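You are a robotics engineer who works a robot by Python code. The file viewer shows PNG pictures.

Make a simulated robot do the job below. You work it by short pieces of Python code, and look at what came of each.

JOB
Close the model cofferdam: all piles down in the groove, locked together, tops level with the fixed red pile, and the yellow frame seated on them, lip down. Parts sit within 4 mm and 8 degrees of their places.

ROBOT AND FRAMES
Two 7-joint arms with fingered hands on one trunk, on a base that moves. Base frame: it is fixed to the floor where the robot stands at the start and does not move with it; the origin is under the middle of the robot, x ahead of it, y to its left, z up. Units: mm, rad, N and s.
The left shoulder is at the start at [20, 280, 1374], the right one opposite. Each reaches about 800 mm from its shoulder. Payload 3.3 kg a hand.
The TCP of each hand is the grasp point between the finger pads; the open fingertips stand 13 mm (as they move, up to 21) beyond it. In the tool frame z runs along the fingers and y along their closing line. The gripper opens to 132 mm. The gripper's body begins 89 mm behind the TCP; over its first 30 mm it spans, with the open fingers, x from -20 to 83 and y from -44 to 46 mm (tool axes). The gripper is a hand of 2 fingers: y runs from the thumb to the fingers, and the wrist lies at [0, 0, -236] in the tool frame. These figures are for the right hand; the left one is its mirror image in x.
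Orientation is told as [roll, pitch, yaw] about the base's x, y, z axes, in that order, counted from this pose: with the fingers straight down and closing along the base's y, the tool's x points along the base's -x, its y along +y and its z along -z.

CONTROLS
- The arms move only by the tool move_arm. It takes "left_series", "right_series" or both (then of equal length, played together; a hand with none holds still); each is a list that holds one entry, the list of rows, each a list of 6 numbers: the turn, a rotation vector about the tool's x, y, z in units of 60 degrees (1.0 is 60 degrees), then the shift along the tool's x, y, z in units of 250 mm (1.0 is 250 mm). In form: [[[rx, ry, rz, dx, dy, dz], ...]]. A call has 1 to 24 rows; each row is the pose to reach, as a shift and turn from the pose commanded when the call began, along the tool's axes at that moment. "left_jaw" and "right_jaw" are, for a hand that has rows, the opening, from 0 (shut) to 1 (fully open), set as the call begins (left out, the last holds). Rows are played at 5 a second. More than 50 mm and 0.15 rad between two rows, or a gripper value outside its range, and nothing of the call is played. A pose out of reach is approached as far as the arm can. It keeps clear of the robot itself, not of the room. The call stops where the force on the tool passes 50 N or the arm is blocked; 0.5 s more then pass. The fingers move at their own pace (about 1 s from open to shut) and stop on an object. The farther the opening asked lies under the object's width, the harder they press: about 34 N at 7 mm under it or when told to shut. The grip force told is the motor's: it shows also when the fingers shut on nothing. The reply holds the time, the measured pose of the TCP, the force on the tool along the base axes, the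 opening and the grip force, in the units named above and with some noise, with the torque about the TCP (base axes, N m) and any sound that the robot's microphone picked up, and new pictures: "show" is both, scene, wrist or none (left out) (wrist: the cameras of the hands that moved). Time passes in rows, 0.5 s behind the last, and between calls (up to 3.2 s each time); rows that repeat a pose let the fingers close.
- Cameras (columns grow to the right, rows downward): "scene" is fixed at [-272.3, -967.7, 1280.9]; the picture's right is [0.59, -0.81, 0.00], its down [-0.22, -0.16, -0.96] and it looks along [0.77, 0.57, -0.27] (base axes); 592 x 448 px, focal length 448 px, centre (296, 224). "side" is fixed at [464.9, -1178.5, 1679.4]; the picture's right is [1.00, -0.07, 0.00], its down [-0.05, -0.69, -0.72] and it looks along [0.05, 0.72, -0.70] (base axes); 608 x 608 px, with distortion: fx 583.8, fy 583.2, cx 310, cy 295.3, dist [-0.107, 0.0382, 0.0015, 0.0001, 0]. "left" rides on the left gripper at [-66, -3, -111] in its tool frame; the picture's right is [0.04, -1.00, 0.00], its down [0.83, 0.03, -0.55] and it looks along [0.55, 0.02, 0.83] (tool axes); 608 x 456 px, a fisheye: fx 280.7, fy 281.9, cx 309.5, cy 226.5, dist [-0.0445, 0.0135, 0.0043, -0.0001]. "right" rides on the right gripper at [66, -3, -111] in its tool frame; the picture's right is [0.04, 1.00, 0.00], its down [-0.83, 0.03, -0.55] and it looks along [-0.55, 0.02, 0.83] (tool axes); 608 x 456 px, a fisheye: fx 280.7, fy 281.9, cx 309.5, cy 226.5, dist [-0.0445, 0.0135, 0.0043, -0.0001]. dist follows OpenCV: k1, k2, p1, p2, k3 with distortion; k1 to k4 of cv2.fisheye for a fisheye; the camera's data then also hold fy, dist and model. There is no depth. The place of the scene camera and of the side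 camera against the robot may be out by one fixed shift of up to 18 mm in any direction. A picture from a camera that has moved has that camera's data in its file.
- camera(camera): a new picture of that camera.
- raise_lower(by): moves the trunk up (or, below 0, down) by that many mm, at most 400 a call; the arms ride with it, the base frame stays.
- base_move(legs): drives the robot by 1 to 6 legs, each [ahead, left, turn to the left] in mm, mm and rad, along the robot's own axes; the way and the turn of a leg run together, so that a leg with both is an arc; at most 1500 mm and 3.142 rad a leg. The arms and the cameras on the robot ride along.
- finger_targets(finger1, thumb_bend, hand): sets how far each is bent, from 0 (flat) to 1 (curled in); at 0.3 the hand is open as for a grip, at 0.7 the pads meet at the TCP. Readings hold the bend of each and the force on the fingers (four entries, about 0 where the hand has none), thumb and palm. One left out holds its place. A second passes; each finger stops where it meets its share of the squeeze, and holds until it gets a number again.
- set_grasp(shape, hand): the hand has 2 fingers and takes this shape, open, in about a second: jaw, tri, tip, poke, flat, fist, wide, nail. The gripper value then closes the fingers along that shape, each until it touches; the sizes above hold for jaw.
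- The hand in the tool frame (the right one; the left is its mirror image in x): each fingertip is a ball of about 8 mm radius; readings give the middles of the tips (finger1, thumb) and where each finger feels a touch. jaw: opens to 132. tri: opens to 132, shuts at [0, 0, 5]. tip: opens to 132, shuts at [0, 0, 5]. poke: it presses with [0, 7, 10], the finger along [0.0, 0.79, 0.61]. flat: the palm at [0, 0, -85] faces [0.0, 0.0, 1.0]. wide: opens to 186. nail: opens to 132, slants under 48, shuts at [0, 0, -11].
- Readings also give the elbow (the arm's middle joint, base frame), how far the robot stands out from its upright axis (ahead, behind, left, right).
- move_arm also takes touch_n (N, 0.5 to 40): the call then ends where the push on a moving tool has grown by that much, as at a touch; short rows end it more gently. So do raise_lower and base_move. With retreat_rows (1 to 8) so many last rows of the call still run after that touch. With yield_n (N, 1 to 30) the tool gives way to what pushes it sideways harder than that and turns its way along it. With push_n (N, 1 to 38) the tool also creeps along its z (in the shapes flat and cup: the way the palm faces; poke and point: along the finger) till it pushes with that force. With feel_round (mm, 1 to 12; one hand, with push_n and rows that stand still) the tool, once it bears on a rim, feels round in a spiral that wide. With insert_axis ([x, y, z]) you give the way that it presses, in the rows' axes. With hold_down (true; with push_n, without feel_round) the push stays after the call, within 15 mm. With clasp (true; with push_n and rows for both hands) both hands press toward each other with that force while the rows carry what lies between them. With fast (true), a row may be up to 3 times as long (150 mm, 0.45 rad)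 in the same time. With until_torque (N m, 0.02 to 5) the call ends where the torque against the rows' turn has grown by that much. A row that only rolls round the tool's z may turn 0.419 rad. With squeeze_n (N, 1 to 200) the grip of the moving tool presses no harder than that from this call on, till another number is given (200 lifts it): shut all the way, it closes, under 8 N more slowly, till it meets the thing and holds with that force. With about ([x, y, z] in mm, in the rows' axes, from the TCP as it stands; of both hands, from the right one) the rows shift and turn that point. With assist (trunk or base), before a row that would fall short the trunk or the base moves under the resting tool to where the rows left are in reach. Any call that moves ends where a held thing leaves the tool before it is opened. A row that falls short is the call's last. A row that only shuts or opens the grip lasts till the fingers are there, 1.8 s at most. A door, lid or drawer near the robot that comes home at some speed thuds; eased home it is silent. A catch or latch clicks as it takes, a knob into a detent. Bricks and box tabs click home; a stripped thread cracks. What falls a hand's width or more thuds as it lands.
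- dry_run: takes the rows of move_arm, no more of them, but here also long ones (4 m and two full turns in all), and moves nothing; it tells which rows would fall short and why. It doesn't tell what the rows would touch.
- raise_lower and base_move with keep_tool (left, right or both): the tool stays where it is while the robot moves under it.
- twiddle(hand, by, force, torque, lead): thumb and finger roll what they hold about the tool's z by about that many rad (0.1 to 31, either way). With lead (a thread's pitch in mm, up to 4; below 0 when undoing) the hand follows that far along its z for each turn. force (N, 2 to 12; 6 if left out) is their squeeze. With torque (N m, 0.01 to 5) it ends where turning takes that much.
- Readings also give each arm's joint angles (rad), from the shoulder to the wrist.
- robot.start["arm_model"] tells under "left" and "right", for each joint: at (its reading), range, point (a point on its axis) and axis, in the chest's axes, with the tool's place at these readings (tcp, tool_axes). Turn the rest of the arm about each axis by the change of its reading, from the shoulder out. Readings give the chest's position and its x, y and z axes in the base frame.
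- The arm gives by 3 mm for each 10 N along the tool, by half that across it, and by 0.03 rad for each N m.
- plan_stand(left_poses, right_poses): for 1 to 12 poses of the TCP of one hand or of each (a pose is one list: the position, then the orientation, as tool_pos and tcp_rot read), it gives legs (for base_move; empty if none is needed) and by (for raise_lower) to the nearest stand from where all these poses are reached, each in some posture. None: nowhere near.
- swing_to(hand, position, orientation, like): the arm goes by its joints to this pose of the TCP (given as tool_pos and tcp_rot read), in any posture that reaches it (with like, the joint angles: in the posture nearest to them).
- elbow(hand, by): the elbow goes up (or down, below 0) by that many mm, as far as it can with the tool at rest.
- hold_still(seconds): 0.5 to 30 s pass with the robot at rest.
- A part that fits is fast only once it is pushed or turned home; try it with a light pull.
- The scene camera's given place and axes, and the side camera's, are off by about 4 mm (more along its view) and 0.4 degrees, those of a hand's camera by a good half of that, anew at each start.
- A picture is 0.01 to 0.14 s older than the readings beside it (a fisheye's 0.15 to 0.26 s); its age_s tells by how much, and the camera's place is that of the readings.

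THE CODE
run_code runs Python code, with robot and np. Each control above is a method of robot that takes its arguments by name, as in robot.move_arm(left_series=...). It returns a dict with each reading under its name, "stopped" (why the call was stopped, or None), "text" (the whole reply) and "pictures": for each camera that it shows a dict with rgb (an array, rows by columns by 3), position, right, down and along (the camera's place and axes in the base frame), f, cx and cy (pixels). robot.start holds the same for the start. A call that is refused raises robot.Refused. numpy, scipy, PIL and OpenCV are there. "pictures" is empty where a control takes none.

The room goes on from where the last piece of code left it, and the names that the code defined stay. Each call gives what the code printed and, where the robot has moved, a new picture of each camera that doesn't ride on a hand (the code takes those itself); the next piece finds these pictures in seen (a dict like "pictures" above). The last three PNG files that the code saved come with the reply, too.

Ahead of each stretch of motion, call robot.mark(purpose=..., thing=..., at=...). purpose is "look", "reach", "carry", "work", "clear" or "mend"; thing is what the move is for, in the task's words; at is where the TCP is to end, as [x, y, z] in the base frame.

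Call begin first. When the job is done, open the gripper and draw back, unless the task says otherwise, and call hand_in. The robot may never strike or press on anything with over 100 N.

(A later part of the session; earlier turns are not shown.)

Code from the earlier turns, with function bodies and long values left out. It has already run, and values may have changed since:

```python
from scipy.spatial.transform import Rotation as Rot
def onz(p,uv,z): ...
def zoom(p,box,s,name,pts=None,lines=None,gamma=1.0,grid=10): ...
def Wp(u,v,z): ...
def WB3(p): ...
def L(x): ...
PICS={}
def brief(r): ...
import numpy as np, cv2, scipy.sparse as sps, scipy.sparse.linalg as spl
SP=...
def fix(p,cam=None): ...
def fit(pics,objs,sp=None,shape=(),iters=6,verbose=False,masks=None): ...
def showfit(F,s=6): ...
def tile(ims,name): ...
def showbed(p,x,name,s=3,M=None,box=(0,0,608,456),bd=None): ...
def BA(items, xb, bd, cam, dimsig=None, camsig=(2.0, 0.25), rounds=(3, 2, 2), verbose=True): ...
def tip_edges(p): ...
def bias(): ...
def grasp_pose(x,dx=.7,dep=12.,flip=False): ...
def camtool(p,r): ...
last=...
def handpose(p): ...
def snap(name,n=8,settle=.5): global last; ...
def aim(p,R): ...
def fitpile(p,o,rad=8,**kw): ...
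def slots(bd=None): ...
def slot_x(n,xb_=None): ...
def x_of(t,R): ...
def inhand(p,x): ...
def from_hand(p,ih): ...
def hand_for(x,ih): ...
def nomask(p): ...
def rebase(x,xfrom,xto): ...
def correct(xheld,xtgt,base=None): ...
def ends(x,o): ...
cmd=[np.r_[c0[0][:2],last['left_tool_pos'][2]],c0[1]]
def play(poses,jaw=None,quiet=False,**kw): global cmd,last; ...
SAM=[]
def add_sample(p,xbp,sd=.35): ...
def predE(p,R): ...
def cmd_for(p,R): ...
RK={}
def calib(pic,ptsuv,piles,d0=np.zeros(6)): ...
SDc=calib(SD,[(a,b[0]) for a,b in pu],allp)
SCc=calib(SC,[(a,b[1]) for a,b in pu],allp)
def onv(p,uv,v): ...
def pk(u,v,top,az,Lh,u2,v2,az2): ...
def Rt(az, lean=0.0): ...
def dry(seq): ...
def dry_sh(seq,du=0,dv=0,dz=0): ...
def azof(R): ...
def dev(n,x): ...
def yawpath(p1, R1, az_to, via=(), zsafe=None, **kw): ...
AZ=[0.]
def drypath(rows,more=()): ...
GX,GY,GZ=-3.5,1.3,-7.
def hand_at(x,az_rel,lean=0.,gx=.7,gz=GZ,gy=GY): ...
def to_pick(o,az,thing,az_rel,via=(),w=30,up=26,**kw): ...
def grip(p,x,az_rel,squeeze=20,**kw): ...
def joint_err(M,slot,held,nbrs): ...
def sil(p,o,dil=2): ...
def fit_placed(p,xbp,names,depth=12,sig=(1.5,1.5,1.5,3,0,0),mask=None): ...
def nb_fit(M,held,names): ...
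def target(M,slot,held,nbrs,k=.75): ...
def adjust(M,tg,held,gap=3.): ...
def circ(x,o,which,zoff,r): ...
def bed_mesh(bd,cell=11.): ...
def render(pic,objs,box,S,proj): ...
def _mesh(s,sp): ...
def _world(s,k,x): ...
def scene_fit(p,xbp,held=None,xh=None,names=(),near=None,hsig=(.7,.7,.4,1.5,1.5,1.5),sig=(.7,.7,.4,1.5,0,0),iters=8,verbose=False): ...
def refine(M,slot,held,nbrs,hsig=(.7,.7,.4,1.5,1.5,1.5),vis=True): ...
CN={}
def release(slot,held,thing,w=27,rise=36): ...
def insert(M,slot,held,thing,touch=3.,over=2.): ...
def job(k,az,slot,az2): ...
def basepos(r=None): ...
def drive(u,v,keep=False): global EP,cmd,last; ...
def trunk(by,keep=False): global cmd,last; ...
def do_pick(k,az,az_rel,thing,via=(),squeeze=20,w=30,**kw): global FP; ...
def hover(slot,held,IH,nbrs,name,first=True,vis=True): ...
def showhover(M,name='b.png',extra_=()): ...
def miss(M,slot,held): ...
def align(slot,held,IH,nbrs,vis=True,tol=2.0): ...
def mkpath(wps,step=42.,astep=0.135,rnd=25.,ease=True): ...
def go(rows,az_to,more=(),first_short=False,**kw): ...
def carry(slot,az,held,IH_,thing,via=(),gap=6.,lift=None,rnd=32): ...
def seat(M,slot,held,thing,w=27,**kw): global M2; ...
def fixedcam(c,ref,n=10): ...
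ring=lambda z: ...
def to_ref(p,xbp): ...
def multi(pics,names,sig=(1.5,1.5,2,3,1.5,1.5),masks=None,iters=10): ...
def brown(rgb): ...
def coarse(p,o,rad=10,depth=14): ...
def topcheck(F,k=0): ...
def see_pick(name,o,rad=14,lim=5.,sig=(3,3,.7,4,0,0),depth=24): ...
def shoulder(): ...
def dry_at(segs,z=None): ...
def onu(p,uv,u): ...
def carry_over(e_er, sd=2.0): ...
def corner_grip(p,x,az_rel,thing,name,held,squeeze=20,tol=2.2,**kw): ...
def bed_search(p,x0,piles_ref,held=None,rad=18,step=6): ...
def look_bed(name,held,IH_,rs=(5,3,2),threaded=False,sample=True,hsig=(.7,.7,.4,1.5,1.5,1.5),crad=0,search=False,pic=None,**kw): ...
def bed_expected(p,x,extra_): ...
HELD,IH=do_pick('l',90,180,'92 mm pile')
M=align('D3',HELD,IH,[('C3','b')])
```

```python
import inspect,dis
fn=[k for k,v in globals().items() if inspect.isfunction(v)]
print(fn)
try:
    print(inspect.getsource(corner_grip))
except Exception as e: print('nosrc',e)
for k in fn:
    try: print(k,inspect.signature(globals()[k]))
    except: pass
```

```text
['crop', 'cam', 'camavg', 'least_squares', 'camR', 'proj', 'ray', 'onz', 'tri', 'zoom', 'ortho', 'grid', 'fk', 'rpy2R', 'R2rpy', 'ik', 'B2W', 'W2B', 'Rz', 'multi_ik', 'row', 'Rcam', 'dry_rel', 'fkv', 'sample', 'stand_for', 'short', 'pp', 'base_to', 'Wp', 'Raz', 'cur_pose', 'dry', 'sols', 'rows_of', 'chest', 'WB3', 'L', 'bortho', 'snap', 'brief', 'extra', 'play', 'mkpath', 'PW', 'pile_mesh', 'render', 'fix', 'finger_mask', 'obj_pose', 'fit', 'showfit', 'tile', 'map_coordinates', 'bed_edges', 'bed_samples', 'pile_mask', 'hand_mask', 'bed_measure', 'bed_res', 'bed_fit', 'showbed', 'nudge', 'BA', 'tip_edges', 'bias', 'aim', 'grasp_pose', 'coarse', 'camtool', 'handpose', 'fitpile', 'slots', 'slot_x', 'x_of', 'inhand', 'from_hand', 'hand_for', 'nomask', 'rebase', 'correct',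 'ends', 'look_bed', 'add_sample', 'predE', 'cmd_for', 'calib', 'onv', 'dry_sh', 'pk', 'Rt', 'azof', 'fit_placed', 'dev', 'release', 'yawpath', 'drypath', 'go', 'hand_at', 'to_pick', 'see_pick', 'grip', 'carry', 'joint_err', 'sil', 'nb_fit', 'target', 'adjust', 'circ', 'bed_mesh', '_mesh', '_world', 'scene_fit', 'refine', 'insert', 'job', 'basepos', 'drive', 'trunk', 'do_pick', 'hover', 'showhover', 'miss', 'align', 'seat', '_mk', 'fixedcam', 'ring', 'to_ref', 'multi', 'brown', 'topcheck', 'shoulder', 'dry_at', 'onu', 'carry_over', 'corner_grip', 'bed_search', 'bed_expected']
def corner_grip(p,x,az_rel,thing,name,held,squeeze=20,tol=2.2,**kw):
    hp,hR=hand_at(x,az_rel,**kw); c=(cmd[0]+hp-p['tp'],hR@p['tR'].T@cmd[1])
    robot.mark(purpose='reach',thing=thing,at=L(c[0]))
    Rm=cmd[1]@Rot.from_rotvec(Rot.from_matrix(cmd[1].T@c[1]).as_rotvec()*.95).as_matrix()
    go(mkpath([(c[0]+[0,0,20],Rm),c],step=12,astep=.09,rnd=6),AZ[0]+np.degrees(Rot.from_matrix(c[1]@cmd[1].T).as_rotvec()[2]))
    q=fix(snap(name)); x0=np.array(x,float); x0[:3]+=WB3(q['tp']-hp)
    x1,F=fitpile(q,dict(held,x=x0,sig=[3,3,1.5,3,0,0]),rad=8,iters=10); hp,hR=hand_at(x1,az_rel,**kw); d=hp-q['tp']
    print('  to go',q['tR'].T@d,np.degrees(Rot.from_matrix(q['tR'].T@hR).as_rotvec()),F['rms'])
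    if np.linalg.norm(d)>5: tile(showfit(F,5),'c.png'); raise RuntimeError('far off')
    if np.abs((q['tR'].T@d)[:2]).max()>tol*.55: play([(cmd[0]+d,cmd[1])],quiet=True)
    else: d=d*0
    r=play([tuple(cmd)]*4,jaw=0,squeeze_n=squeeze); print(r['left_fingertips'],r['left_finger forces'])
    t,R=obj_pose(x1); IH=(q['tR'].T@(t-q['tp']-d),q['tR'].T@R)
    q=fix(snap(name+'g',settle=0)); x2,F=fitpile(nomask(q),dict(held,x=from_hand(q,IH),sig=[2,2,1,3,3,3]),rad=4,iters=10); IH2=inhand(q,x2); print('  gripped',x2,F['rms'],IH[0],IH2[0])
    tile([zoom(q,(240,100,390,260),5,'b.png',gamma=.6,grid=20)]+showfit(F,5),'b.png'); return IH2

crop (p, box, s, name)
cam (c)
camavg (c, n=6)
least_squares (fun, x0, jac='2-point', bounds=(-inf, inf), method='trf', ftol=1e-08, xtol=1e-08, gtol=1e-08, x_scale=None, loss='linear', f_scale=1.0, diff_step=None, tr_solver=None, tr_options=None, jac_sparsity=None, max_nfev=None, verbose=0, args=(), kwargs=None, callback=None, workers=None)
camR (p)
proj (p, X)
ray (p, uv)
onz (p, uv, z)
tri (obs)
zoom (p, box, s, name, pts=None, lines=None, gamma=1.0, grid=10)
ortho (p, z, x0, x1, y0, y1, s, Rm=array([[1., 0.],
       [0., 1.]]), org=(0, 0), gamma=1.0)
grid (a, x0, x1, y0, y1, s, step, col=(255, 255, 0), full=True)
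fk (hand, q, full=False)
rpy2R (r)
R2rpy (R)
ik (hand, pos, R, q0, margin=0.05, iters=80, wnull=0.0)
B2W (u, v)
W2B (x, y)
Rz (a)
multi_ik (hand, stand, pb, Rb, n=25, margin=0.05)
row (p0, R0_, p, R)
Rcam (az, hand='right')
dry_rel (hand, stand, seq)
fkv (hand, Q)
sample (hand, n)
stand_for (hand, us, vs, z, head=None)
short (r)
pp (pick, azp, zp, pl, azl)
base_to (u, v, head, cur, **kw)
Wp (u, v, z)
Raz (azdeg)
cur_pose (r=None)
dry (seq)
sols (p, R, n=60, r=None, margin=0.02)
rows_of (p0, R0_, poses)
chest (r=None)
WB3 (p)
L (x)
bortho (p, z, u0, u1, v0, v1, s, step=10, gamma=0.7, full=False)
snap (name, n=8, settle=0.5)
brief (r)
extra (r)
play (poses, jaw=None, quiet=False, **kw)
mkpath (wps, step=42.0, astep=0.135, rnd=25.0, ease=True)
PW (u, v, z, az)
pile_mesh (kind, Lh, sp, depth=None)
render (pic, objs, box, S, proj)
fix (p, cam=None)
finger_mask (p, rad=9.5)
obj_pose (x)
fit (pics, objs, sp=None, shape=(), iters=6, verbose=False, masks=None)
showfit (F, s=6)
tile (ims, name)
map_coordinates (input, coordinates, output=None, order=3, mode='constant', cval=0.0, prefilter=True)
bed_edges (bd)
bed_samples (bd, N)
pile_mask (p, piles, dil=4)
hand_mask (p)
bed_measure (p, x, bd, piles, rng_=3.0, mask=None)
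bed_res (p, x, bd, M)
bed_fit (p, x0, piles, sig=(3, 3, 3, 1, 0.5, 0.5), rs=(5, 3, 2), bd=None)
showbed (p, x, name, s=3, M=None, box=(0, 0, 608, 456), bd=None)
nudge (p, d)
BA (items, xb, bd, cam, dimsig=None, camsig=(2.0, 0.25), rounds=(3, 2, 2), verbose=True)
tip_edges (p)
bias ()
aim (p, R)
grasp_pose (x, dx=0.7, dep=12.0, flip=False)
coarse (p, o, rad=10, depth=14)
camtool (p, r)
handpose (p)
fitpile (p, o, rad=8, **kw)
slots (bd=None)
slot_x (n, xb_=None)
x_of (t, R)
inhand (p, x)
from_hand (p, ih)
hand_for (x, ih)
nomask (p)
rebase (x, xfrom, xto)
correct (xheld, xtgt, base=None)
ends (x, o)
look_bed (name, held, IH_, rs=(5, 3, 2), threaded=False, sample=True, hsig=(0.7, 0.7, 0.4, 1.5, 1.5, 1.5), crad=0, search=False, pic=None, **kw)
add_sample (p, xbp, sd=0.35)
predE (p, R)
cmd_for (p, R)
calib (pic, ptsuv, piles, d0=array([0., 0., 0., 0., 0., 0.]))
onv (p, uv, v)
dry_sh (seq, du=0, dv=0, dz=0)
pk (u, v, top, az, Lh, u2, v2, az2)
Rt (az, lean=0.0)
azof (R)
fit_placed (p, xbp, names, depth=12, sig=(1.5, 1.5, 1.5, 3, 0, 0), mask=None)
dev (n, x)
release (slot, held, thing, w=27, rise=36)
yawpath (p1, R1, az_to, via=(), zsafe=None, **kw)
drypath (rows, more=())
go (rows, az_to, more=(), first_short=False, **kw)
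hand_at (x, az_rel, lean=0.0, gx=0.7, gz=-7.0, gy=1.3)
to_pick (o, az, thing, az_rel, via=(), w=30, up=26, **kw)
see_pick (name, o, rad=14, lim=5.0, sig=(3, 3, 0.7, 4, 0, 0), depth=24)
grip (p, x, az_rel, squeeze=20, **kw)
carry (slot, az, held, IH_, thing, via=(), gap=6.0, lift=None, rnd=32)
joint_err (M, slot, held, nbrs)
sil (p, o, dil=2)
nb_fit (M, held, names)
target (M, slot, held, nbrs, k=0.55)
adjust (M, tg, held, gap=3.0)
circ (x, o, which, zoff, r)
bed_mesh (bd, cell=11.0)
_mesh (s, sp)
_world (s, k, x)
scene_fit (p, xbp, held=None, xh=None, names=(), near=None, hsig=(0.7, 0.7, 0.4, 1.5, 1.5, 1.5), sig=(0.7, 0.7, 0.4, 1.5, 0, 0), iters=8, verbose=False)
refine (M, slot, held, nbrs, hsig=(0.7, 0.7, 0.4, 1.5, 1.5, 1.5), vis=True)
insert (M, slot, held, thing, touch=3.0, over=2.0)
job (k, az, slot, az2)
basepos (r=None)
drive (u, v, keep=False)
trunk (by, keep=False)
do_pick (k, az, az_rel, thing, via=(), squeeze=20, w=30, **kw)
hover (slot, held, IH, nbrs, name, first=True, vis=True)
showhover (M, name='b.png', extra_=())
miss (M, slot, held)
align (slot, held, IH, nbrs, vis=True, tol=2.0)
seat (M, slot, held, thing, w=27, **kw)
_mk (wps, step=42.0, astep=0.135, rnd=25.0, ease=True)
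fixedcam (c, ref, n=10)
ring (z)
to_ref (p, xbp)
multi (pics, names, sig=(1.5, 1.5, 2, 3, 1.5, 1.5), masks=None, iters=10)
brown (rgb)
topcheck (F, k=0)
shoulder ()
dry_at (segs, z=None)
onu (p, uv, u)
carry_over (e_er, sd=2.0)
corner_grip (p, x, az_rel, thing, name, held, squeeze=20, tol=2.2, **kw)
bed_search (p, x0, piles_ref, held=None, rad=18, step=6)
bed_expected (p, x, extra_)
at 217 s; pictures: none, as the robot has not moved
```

```python
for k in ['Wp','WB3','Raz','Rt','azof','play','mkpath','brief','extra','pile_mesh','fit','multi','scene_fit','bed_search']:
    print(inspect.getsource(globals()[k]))
print(CN,RK,SP,GX,GY,GZ,shoulder(),AZ,last['left_joint angles'])
```

```text
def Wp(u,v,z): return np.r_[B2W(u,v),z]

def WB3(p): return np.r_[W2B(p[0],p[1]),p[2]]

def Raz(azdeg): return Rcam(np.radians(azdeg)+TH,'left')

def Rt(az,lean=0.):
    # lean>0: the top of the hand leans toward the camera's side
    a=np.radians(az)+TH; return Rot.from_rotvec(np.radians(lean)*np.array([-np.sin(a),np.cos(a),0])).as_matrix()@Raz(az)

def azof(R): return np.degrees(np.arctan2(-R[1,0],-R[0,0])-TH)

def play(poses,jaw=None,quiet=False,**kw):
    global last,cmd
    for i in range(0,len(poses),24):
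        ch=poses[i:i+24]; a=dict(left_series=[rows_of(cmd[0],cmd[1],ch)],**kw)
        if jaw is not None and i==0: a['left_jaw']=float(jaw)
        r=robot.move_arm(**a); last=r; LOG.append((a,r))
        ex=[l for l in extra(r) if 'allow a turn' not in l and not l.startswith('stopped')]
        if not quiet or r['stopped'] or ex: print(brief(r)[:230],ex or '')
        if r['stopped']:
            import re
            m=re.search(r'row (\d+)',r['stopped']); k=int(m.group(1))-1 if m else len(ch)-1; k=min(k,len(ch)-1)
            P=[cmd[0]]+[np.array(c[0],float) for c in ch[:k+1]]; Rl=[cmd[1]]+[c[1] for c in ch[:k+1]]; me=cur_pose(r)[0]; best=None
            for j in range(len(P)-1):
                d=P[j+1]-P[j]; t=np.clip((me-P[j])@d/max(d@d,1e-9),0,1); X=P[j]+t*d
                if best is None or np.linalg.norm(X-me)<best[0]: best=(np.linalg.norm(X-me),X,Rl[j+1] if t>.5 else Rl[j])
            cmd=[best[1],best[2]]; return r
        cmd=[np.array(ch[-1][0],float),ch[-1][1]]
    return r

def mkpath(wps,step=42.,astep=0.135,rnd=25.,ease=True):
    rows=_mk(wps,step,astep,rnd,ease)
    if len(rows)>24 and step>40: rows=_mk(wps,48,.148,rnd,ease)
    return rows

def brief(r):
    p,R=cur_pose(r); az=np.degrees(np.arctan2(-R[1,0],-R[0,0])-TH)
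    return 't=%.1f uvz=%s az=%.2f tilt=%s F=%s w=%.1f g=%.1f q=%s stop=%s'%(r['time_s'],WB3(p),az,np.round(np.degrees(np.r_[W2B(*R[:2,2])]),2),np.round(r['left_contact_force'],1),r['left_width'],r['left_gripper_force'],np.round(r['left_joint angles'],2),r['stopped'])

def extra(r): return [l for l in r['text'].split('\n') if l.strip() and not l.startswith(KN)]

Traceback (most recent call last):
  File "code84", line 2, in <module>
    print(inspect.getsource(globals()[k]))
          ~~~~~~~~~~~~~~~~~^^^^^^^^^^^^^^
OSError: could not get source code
at 217 s; pictures: none, as the robot has not moved
```

```python
print(CN,RK,SP,GX,GY,GZ,shoulder(),AZ,last['left_joint angles'])
```

```text
{'cLeft': {'kind': 'c', 'L': 56, 'x': array([490.45, 404.81, 919.  ,   8.  ,   0.  ,   0.  ])}, 'cNear': {'kind': 'c', 'L': 92, 'x': array([ 785.13, -712.08,  952.88,   -4.43,    0.  ,    0.  ])}, 'cNear2': {'kind': 'c', 'L': 56, 'x': array([ 847.41, -638.14,  917.63,  159.76,    0.  ,    0.  ])}, 'cWall': {'kind': 'c', 'L': 92, 'x': array([911.39, -50.74, 954.  ,  82.  ,   0.  ,   0.  ])}} {'a': {'kind': 's', 'L': 92, 'x': array([435.96,   3.34, 963.5 ,  89.77,  -0.  ,  -0.  ])}, 'b': {'kind': 's', 'L': 68, 'x': array([435.47, -57.45, 939.53,  89.2 ,   0.  ,   0.  ])}, 'c': {'kind': 's', 'L': 68, 'x': array([ 435.3 , -118.91,  939.55,  -90.19,    0.  ,    0.  ])}, 'd': {'kind': 's', 'L': 80, 'x': array([509.88,   2.95, 951.53,  89.82,  -0.  ,  -0.  ])}, 'e': {'kind': 's', 'L': 56, 'x': array([509.46, -58.4 , 927.51, -90.34,   0.  ,   0.  ])}, 'g': {'kind': 's', 'L': 80, 'x': array([583.19, -59.05, 951.55,  89.75,  -0.  ,  -0.  ])}, 'f': {'kind': 's', 'L': 56, 'x': array([ 509. , -119. ,  927.5,   89.5,    0. ,    0. ])}, 'h': {'kind': 's', 'L': 92, 'x': array([ 434. , -471. ,  963.5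,   89.6,    0. ,    0. ])}, 'i': {'kind': 's', 'L': 68, 'x': array([ 433.6, -533. ,  939.5,   89.6,    0. ,    0. ])}, 'j': {'kind': 's', 'L': 68, 'x': array([ 433.2, -595. ,  939.5,   89.6,    0. ,    0. ])}, 'k': {'kind': 's', 'L': 80, 'x': array([ 507.7, -473. ,  951.5,  269.6,    0. ,    0. ])}, 'l': {'kind': 's', 'L': 92, 'x': array([ 507.3, -534. ,  963.5,  269.6,    0. ,    0. ])}, 'm': {'kind': 's', 'L': 80, 'x': array([ 581.3, -471. ,  951.5,   89.6,    0. ,    0. ])}} {'p': 33.33, 'xa': -9.05, 'xb': -5.8, 'xc': 7.2, 'xd': 11.2, 'ht': 4.7, 'hf': 5.75, 'he': 1.7, 'wt': 0.52, 'wf': 1.4, 'rt': 1.47, 'rb': 3.07, 'ro': 6.03, 'ri': 4.03, 'sa': 0.6, 'tp': 2.9, 'tb': 3.5, 'cb': -4.85, 'cc': 1.45, 'cw': 5.0} -3.5 1.3 -7.0 [ 202.46 -591.98 1297.7 ] [0] [0.456, 2.306, -2.501, 1.761, 0.316, 0.476, -2.018]
at 217 s; pictures: none, as the robot has not moved
```

```python
S=fixedcam('side',SDc); C=fixedcam('scene',SCc)
x=CN['cNear2']['x']
for ln in (0,10,18):
  hp,hR=hand_at(x,0,lean=ln,gx=11.4); u,v,z=WB3(hp)
  for st in ((250,-600),(300,-600),(330,-600),(355,-600)):
    print(ln,st,dry_at([(st,[(700,-560,1010,80,ln/2),(u,v,z+80,160,ln),(u,v,z,160,ln)])])[:150])
print({k:v for k,v in last.items() if 'stand' in k or 'elbow' in k})
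zoom(S,(420,430,520,550),8,'a.png',gamma=.6); zoom(C,(470,245,545,315),10,'b.png',gamma=.6)
```

```text
0 (250, -600) left hand would fall short: row 2, 3 (row 2: the arm is stretched; short by 36.0 mm and 0.314 rad; no clear posture reaches the last pose from here; i
0 (300, -600) left hand would fall short: row 3 (row 3: the arm is stretched; short by 27.0 mm and 0.0 rad; another posture of the arm reaches the last pose; with a
0 (330, -600) every row is in reach
0 (355, -600) every row is in reach
10 (250, -600) left hand would fall short: row 3 (row 3: the arm is stretched; short by 38.0 mm and 0.0 rad; the last pose is in reach with the trunk moved by -50.0 
10 (300, -600) every row is in reach
10 (330, -600) every row is in reach
10 (355, -600) every row is in reach
18 (250, -600) every row is in reach
18 (300, -600) every row is in reach
18 (330, -600) every row is in reach
18 (355, -600) every row is in reach
{'left_elbow': [347.5, -556.9, 1450.9], 'right_elbow': [-660.1, -560.2, 1497.6], 'stands out': [302.0, 312.0, 701.0, 562.0]}
at 217 s; pictures: scene, side, a.png, b.png
```

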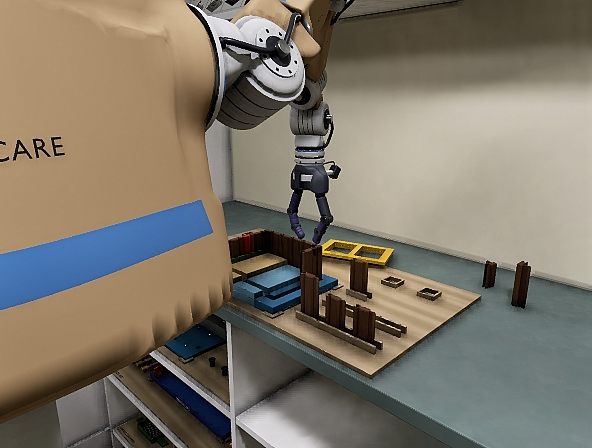

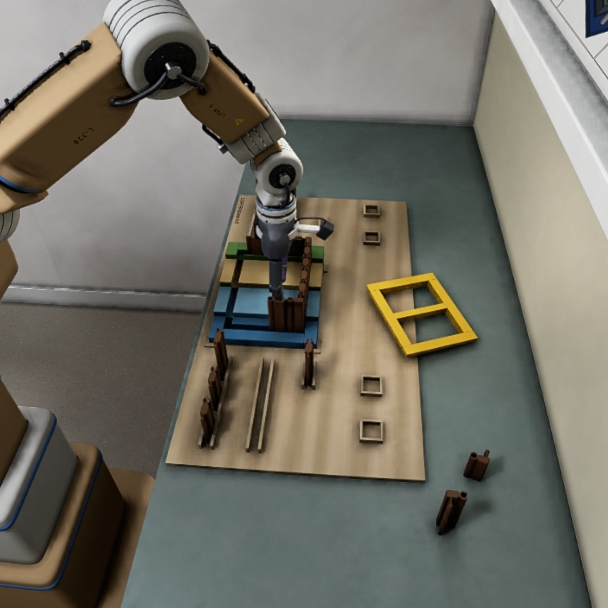

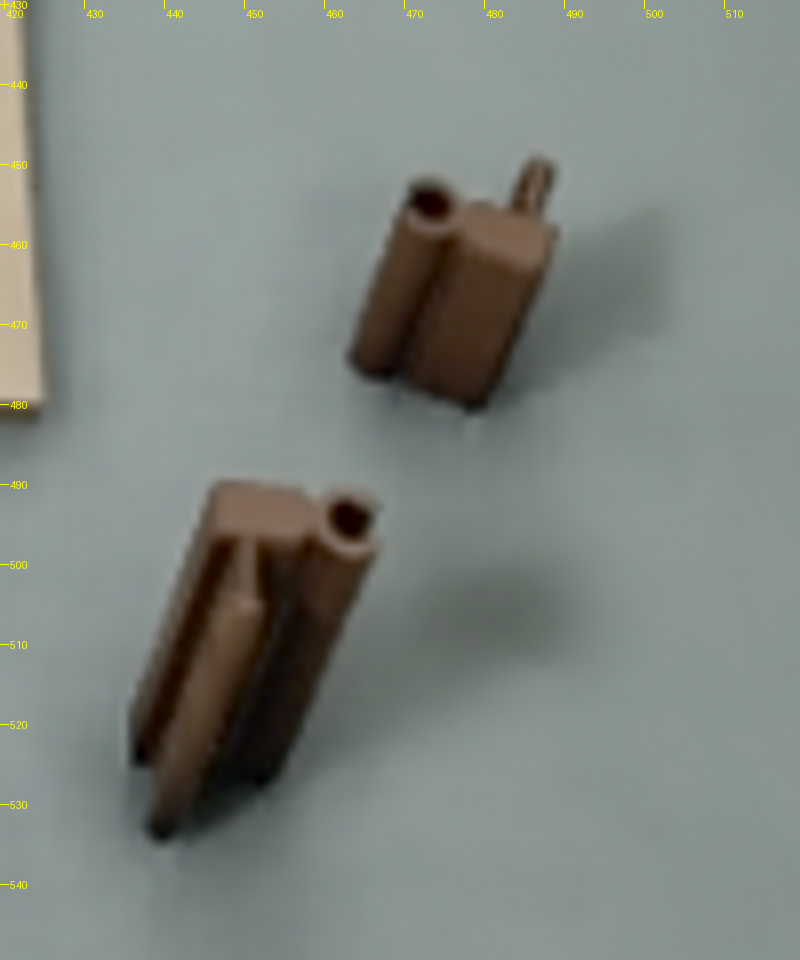

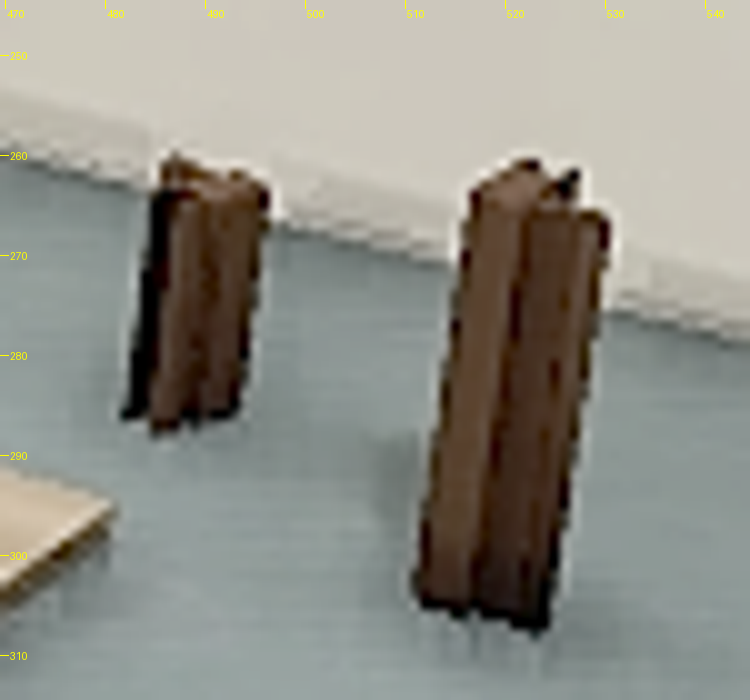

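```python
o=CN['cNear2']; KW=dict(lean=10.,gx=11.6)
hp,hR=hand_at(o['x'],0,**KW)
robot.mark(purpose='reach',thing='56 mm corner pile',at=L(hp))
eold=predE(*cmd); print(eold)
drive(31,-577); carry_over(eold)
to_pick(o,159.8,'56 mm corner pile',0,w=32,up=32,**KW)
p=fix(snap('cN2_hover'))
e,er=predE(*cmd); x0=np.array(o['x'],float); x0[:3]+=WB3(p['tp']-(cmd[0]+e)); print(x0)
E=ends(x0,o); zoom(p,(220,100,400,280),5,'a.png',gamma=.7,grid=20,pts=np.array([Wp(*E[k]) for k in E]+[Wp(*x0[:3])]))
```

```text
[array([-7.3 , 14.26, -2.87]), array([0.01, 0.01, 0.01])]
base [  24.72 -578.3  1296.5   -90.47] t=218.4 uvz=[ 633.01 -384.57 1000.2 ] az=-0.11 tilt=[-0.17 -0.23] F=[ 0.8 -0.3  0.7] w=27.0 g=0.0 q=[ 0.45  2.31 -2.5   1.77  0.32  0.48 -2.02] stop=None [] read-cmd [-3.23 13.42  2.72]
t=224.2 uvz=[ 843.81 -628.07  943.8 ] az=160.08 tilt=[ 8.93 -2.99] F=[-0.5  0.6 -0.4] w=31.3 g=0.0 q=[ 0.72  1.81 -1.69  0.96 -0.64  0.55  0.72] stop=None 
[cN2_hover] hand [ 844.26 -627.73  944.15] az 160.14 tilt [ 9.11 -3.05] -cmd [ 3.42 15.45 -0.86] read-cam [-0.46 -0.34 -0.55] F [-0.7 -1.   0.5] w 31.3
[ 852.28 -632.06  918.63  159.76    0.      0.  ]
at 225 s; pictures: scene, side, a.png
```

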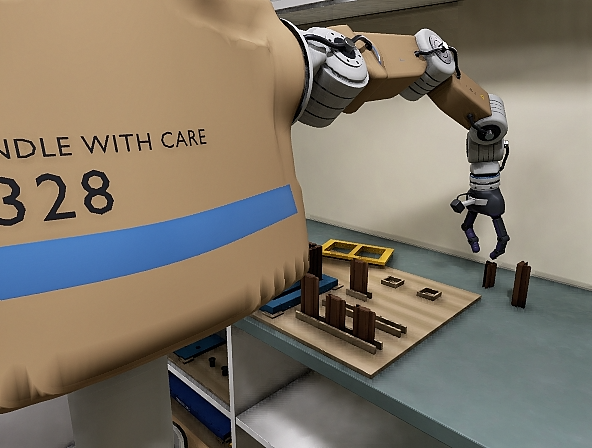

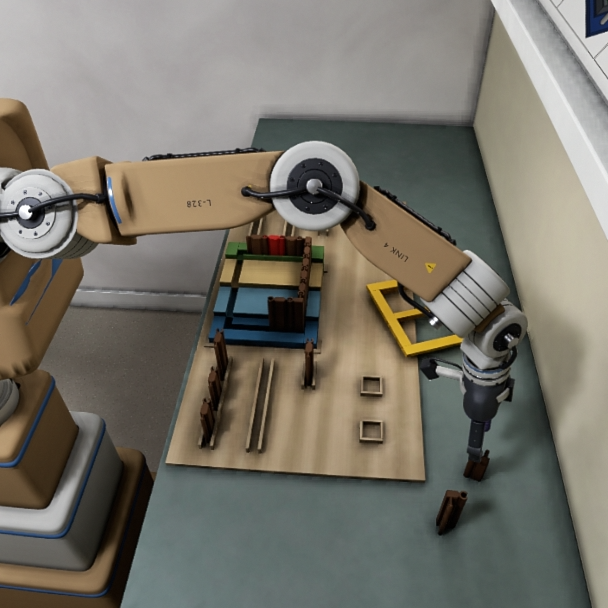

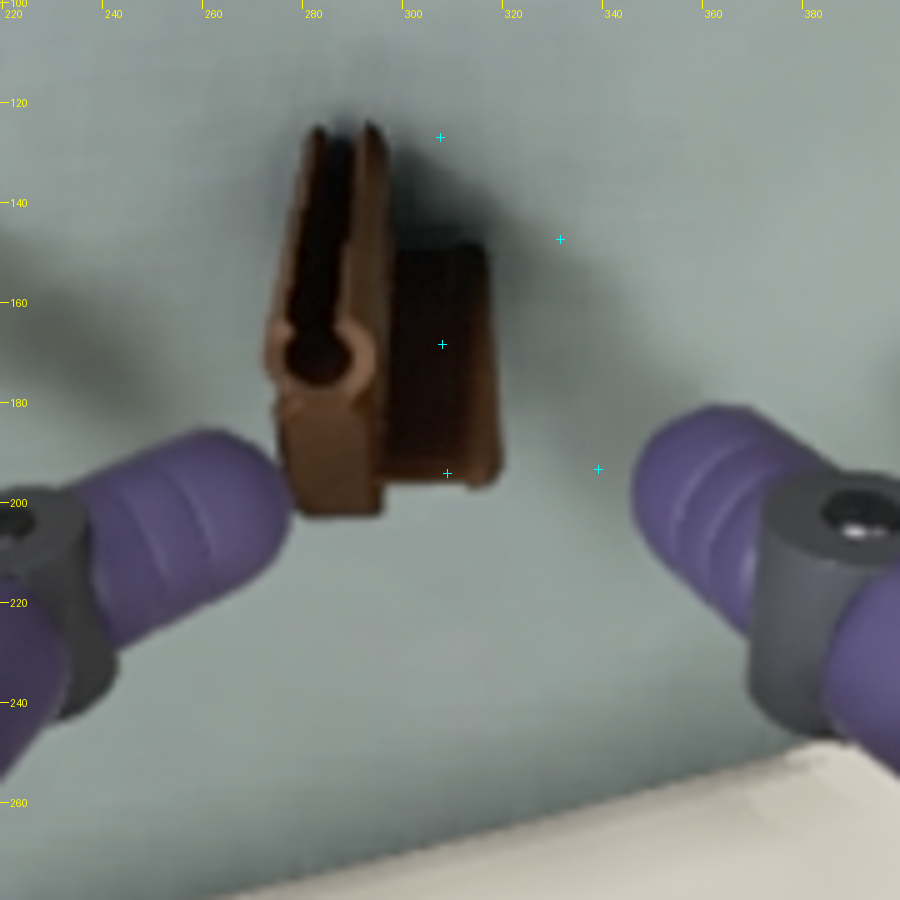

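```python
def seed_corner(p,o,uv_socket,ztop,yaw):
    X=WB3(onz(p,np.array(uv_socket,float),ztop)); a=np.radians(yaw); return np.r_[X[:2]-SP['p']/2*np.array([np.cos(a),np.sin(a)]),ztop,yaw,0,0]
xs=seed_corner(p,o,(283.5,170),918,160)
x1,F=fitpile(p,dict(o,x=xs,sig=[4,4,3,6,0,0]),rad=0,iters=14); print(xs,x1,F['rms'],F['sd'])
tile(showfit(F,6),'a.png')
hp,hR=hand_at(x1,0,**KW); print(WB3(hp),p['tR'].T@(hp-p['tp']))
```

```text
[ 848.56 -644.28  918.    160.      0.      0.  ] [ 848.75 -644.81  918.57  159.39    0.      0.  ] [2.0] [array([0.23, 0.13, 0.35, 0.38, 0.  , 0.  ])]
[ 840.76 -640.41  912.11] [-4.37 13.25 31.71]
at 225 s; pictures: a.png
```

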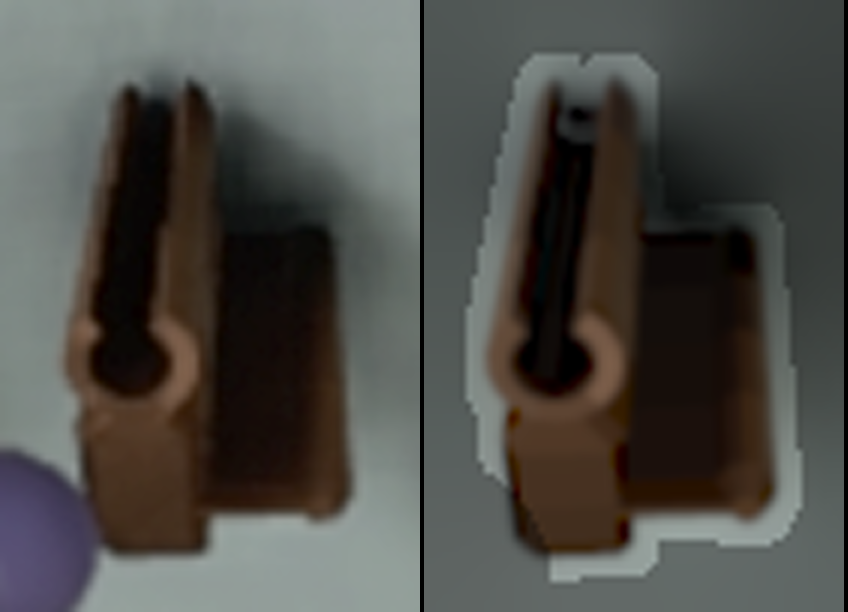

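```python
HELD=dict(kind='c',L=56)
IH=corner_grip(p,x1,0,'56 mm corner pile','cN2_low',HELD,**KW)
print(brief(last)); print(IH[0],np.degrees(Rot.from_matrix(IH[1]).as_rotvec()))
```

```text
t=226.0 uvz=[ 839.63 -641.01  911.4 ] az=159.57 tilt=[ 9.12 -3.28] F=[-0.3  0.1 -0.7] w=31.3 g=0.1 q=[ 0.77  1.74 -1.81  0.94 -0.53  0.53  0.81] stop=None 
[cN2_low] hand [ 840.22 -640.08  910.76] az 159.66 tilt [ 9.28 -3.39] -cmd [ 2.87 15.78 -2.2 ] read-cam [-0.47 -1.01  0.94] F [ 0.2 -0.6  0. ] w 31.3
  to go [0.12 0.34 0.53] [-0.12  0.08  0.41] [2.02]
t=228.7 uvz=[ 839.49 -640.72  911.7 ] az=159.51 tilt=[ 9.07 -3.27] F=[ 1.  -0.8  1.1] w=8.0 g=19.8 q=[ 0.77  1.74 -1.81  0.94 -0.52  0.52  0.81] stop=None 
[[-0.6, 12.4, 4.1], [-0.2, -9.0, 3.5]] [18.0, 0.0, 0.0, 0.0, 17.9, 0.0]
[cN2_lowg] hand [ 839.95 -639.61  910.76] az 159.66 tilt [ 9.28 -3.39] -cmd [ 2.61 16.25 -2.2 ] read-cam [-0.46 -1.11  0.94] F [ 1.  -0.8  1.1] w 8.0
  gripped [ 847.35 -644.19  917.64  159.55   -1.27   -0.2 ] [4.23] [10.11  1.7  -4.29] [ 9.59  1.72 -5.31]
t=228.7 uvz=[ 839.49 -640.72  911.7 ] az=159.51 tilt=[ 9.07 -3.27] F=[ 1.  -0.8  1.1] w=8.0 g=19.8 q=[ 0.77  1.74 -1.81  0.94 -0.52  0.52  0.81] stop=None
[ 9.59  1.72 -5.31] [ -0.34 169.87   1.8 ]
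at 229 s; pictures: scene, side, b.png
```

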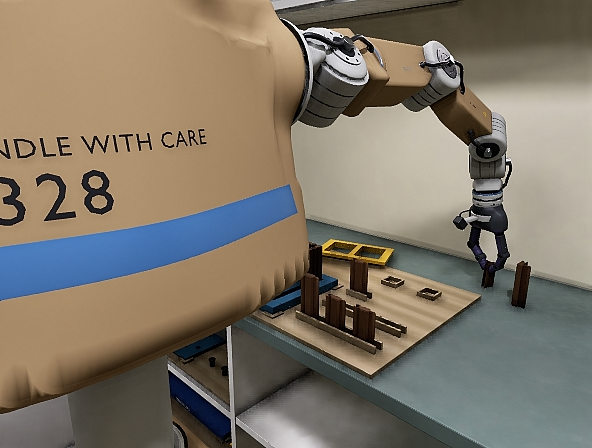

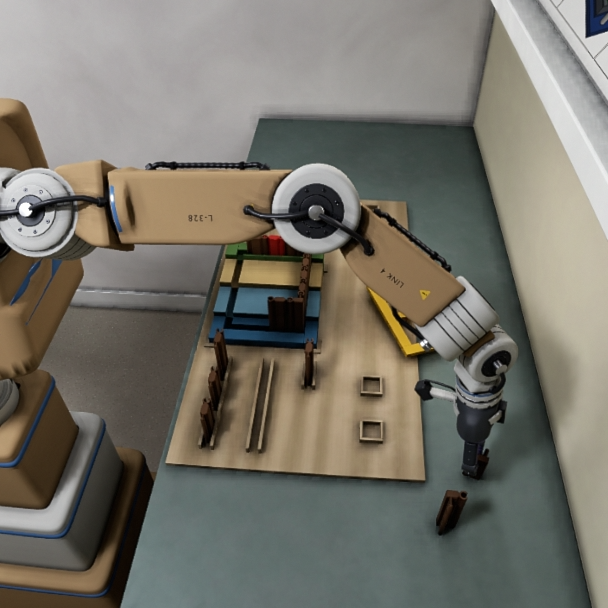

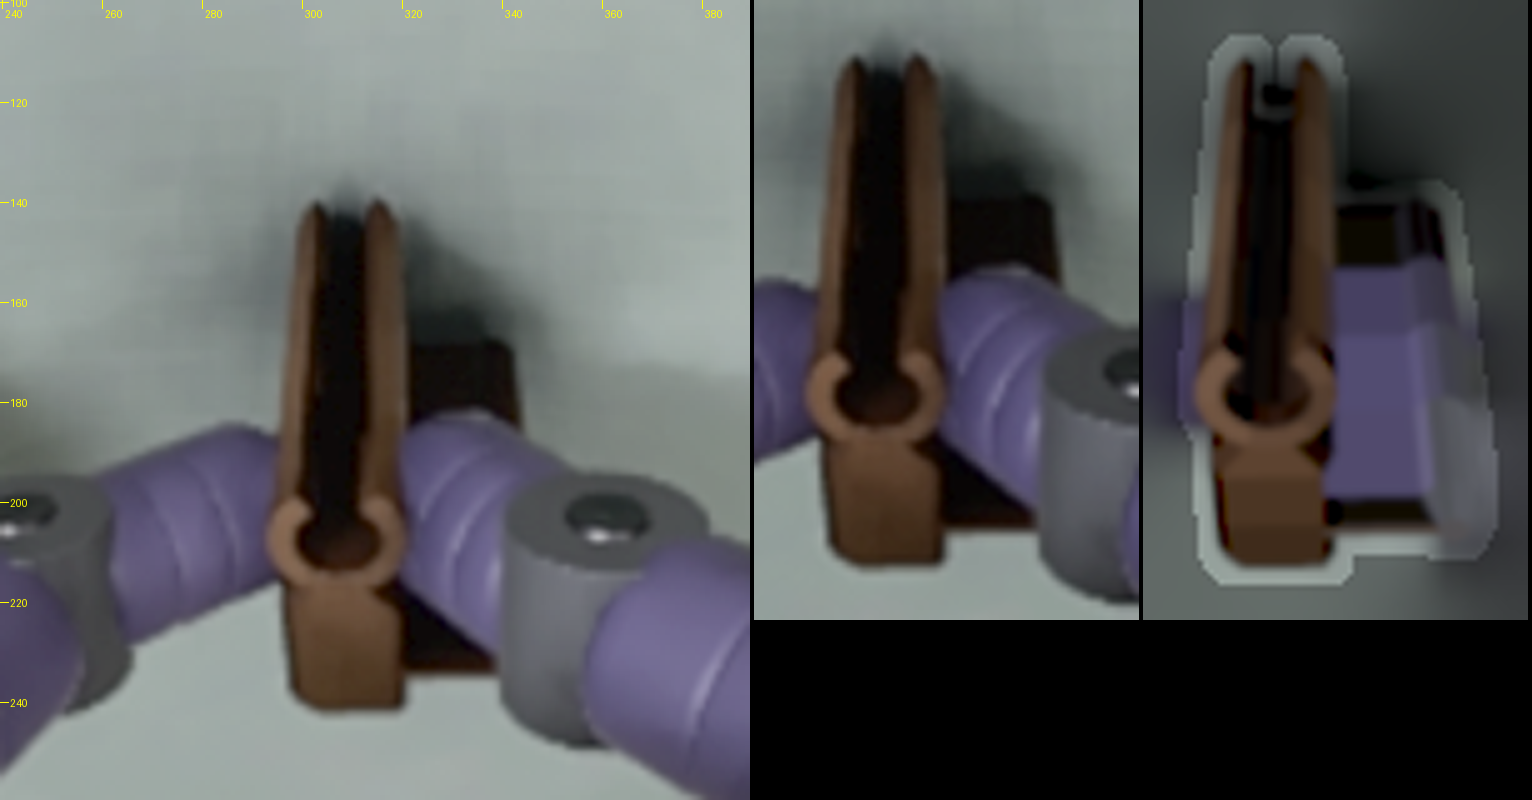

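```python
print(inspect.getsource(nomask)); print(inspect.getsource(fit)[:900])
_fit0=globals().get('_fit0',fit); XM=[None]
def fit(pics,objs,sp=None,shape=(),iters=6,verbose=False,masks=None):
    if XM[0] is not None and any(o.get('kind')=='c' and not o.get('placed') for o in objs):
        masks=[XM[0] if (masks is None or masks[i] is None) else (masks[i]|XM[0]) for i in range(len(pics))]
    return _fit0(pics,objs,sp=sp,shape=shape,iters=iters,verbose=verbose,masks=masks)
m=np.zeros((456,608),np.uint8); cv2.fillPoly(m,[np.array([(323,184),(332,179),(346,182),(360,192),(385,198),(385,252),(338,250),(338,232),(323,221)])],1); XM[0]=m>0
q=fix(PICS['cN2_lowg']); x2,F=fitpile(nomask(q),dict(HELD,x=from_hand(q,IH),sig=[2,2,1,3,3,3]),rad=0,iters=10); IH=inhand(q,x2); print(x2,F['rms'],F['sd'],IH[0],np.degrees(Rot.from_matrix(IH[1]).as_rotvec()))
tile(showfit(F,5),'a.png')
for st in ((170,-290),(150,-290),(160,-330)):
  print(st,dry_at([((306,-595),[(840,-640,1040,160,10)]),(st,[(600,-280,1040,80,10),(437,-211,1025,0,10),(437,-211,960,0,10),(437,-211,1000,0,10),(430,-400,1000,45,5),(433,-533,990,90,0),(433,-533,932,90,0),(433,-533,1040,90,0),(426,-244,1040,90,0),(426,-244,960,90,0),(426,-244,1000,90,0),(433,-595,1000,90,0),(433,-595,932,90,0),(433,-595,1040,90,0),(426,-311,1040,90,0),(426,-311,960,90,0),(426,-311,1000,90,0),(510,3,1000,90,0),(510,3,944,90,0),(510,3,1050,90,0),(426,-344,1050,90,0),(426,-344,960,90,0)])]))
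```

```text
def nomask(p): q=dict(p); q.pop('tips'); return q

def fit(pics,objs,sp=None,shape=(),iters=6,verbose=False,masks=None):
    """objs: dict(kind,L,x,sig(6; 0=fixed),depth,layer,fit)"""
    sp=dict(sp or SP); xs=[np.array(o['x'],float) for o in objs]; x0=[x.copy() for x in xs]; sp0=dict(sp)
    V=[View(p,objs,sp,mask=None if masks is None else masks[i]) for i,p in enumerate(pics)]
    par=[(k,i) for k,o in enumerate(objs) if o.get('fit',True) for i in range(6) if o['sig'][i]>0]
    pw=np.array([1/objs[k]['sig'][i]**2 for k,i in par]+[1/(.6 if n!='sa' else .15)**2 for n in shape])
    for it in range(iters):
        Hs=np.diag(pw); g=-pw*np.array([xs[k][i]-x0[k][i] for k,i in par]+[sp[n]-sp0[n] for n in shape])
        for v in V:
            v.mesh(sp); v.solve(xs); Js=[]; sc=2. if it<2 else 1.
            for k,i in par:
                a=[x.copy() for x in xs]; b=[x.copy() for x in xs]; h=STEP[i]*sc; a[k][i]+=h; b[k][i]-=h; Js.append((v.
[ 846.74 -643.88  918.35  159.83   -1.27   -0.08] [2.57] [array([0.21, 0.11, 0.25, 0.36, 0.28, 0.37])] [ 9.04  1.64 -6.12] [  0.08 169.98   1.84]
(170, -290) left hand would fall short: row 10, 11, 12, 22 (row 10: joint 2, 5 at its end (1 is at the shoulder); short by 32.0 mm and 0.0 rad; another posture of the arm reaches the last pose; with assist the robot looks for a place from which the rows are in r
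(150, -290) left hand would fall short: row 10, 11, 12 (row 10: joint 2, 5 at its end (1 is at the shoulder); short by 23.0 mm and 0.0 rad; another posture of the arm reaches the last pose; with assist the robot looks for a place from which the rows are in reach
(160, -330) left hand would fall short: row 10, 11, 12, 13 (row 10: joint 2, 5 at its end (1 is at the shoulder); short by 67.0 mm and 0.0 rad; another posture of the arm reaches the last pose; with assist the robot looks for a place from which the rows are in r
at 229 s; pictures: scene, side, a.png
```

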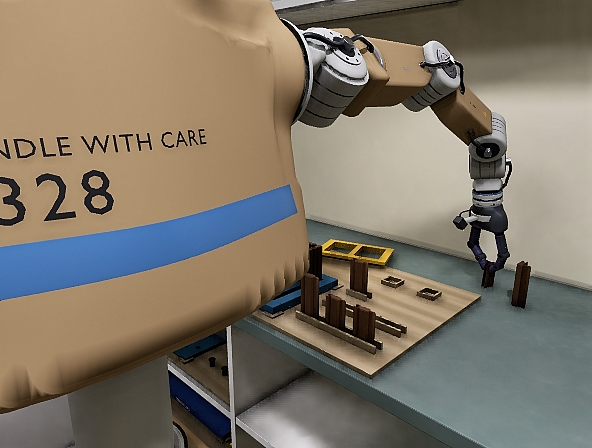

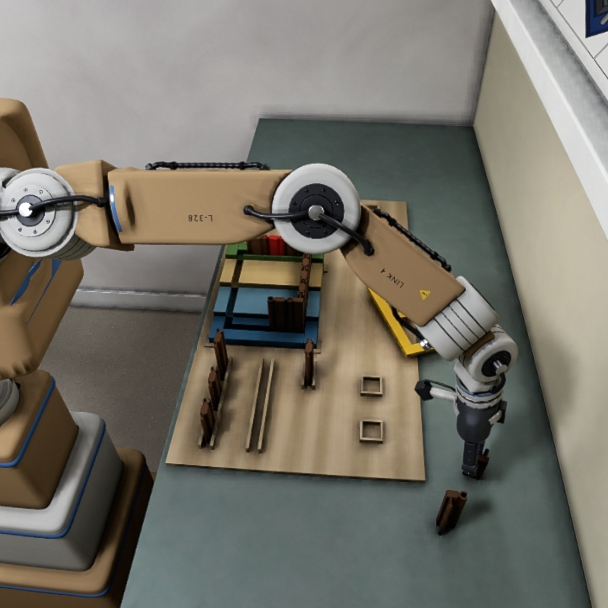

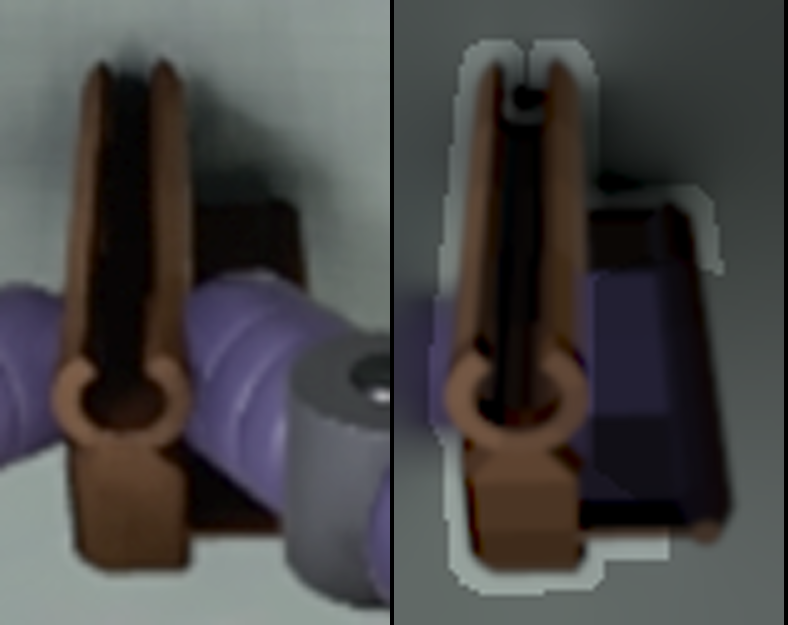

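```python
def job_seq(pk_,zp,sl,Lh,azp=90,azl=90,ln=0):
    return [(*pk_,1000,azp,ln),(*pk_,zp,azp,ln),(*pk_,972+Lh,azp,ln),(*sl,972+Lh,azl,ln),(*sl,960,azl,ln),(*sl,996,azl,ln)]
A0=[(600,-280,1040,80,10),(437,-211,1025,0,10),(437,-211,960,0,10),(437,-211,1000,0,10)]
sq=A0+job_seq((433,-533),932,(426,-244),68)+job_seq((433,-595),932,(426,-277),68)+job_seq((510,3),944,(426,-311),80)
for z in (1297,1350):
 for st in ((130,-290),(100,-290),(130,-240),(160,-240)):
  print(z,st,dry_at([((306,-595),[(840,-640,1040+z-1297,160,10)]),(st,sq)],z=z)[:200])
for j in robot.start['arm_model']['left']['joints'] if 'joints' in robot.start['arm_model']['left'] else []: print(j['range'])
```

```text
1297 (130, -290) every row is in reach
1297 (100, -290) every row is in reach
1297 (130, -240) left hand would fall short: row 21 (row 21: joint 1, 2 at its end (1 is at the shoulder); short by 8.0 mm and 0.0 rad; another posture of the arm reaches the last pose; with assist the robot looks for
1297 (160, -240) left hand would fall short: row 21, 22 (row 21: joint 1, 2 at its end (1 is at the shoulder); short by 25.0 mm and 0.0 rad; another posture of the arm reaches the last pose; with assist the robot look
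1350 (130, -290) every row is in reach
1350 (100, -290) left hand would fall short: row 15, 16, 17, 18, 19, 20, 21, 22, 23 (row 15: joint 3, 5 at its end (1 is at the shoulder); short by 271.0 mm and 0.0 rad; another posture of the arm reaches the last pos
1350 (130, -240) left hand would fall short: row 15, 16, 17, 18, 19, 20, 21, 22, 23 (row 15: joint 3, 5 at its end (1 is at the shoulder); short by 225.0 mm and 0.0 rad; another posture of the arm reaches the last pos
1350 (160, -240) left hand would fall short: row 15, 16, 17, 18, 19, 20, 21, 22, 23 (row 15: joint 3, 5 at its end (1 is at the shoulder); short by 225.0 mm and 0.0 rad; another posture of the arm reaches the last pos
at 229 s; pictures: scene, side
```

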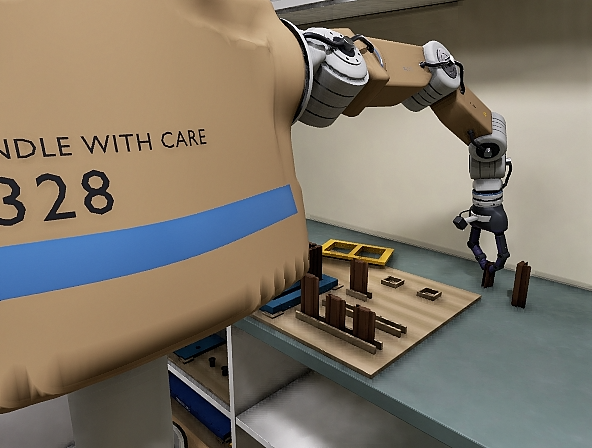

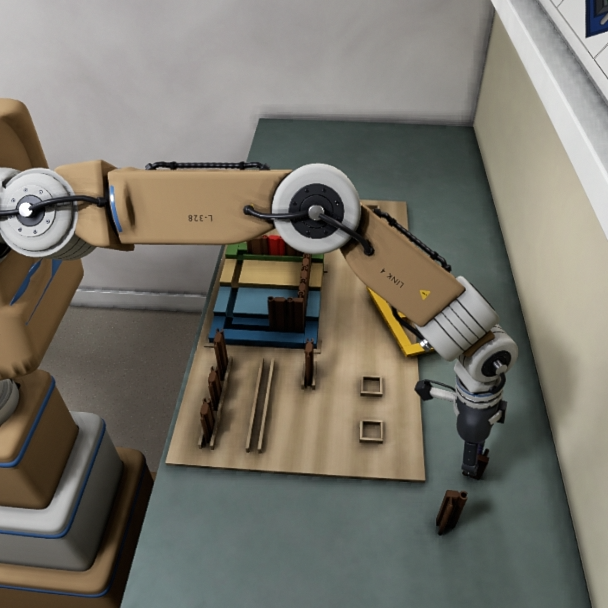

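```python
thing='56 mm corner pile'
q=PICS['cN2_low']; e_true=q['tp']-q['cmd'][0]+Wp(-1.3,6.7,-1.); er=predE(*cmd)[1]
SAM[-1]['sd']=30
robot.mark(purpose='carry',thing=thing,at=L(hand_for(slot_x('C1'),IH)[0]))
c0=cmd[0].copy(); top=c0+Wp(-40,15,135)
go(mkpath([(c0+[0,0,70],cmd[1]),(top,cmd[1])],rnd=30),AZ[0])
drive(-161,-273); carry_over((e_true,er),sd=4.)
carry('C1',0,HELD,IH,thing,via=[(520,-225,1042)],gap=9.,lift=cmd[0][2])
M=look_bed('C1_h0',HELD,IH,search=True,hsig=(1.5,1.5,.7,3,3,3))
showbed(M['p'],M['xbp'],'a.png',2,M['B']['M'])
```

```text
t=230.2 uvz=[ 800.69 -625.57 1046.8 ] az=159.51 tilt=[ 9.12 -3.29] F=[-0.4 -0.2 -0.3] w=7.9 g=20.0 q=[ 0.67  2.15 -1.37  1.36 -0.9   0.45  0.7 ] stop=None 
base [-157.92 -272.27 1297.6   -89.95] t=232.7 uvz=[ 616.25 -315.47 1044.6 ] az=160.03 tilt=[ 9.24 -3.3 ] F=[-0.8 -0.4 -0.1] w=7.9 g=20.4 q=[ 0.67  2.15 -1.37  1.35 -0.9   0.46  0.7 ] stop=None [] read-cmd [ 0.6  12.46 -3.36]
t=237.5 uvz=[ 437.45 -214.24 1026.  ] az=0.46 tilt=[-9.98  1.24] F=[ 0.4  0.  -0.2] w=7.9 g=19.7 q=[ 0.2   2.4  -1.82  1.92 -0.09  0.62 -1.8 ] stop=None 
[C1_h0] hand [ 437.35 -213.91 1024.41] az 0.49 tilt [-10.27   1.29] -cmd [-1.64 12.21 -0.96] read-cam [-0.19 -0.47  0.39] F [0.1 0.4 0.2] w 7.9
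  bed [ 498.12 -296.13  924.53   -0.26   -0.32   -0.16] off guess [ 2.19  0.3  -0.82] 351 of 345 0.08 sd [0.19 0.1  0.28]
  held [ 424.4  -210.86 1032.07   -0.92    0.1    -0.99] [4.21] inhand [ 9.44  1.95 -5.4 ]
at 238 s; pictures: scene, side, a.png
```

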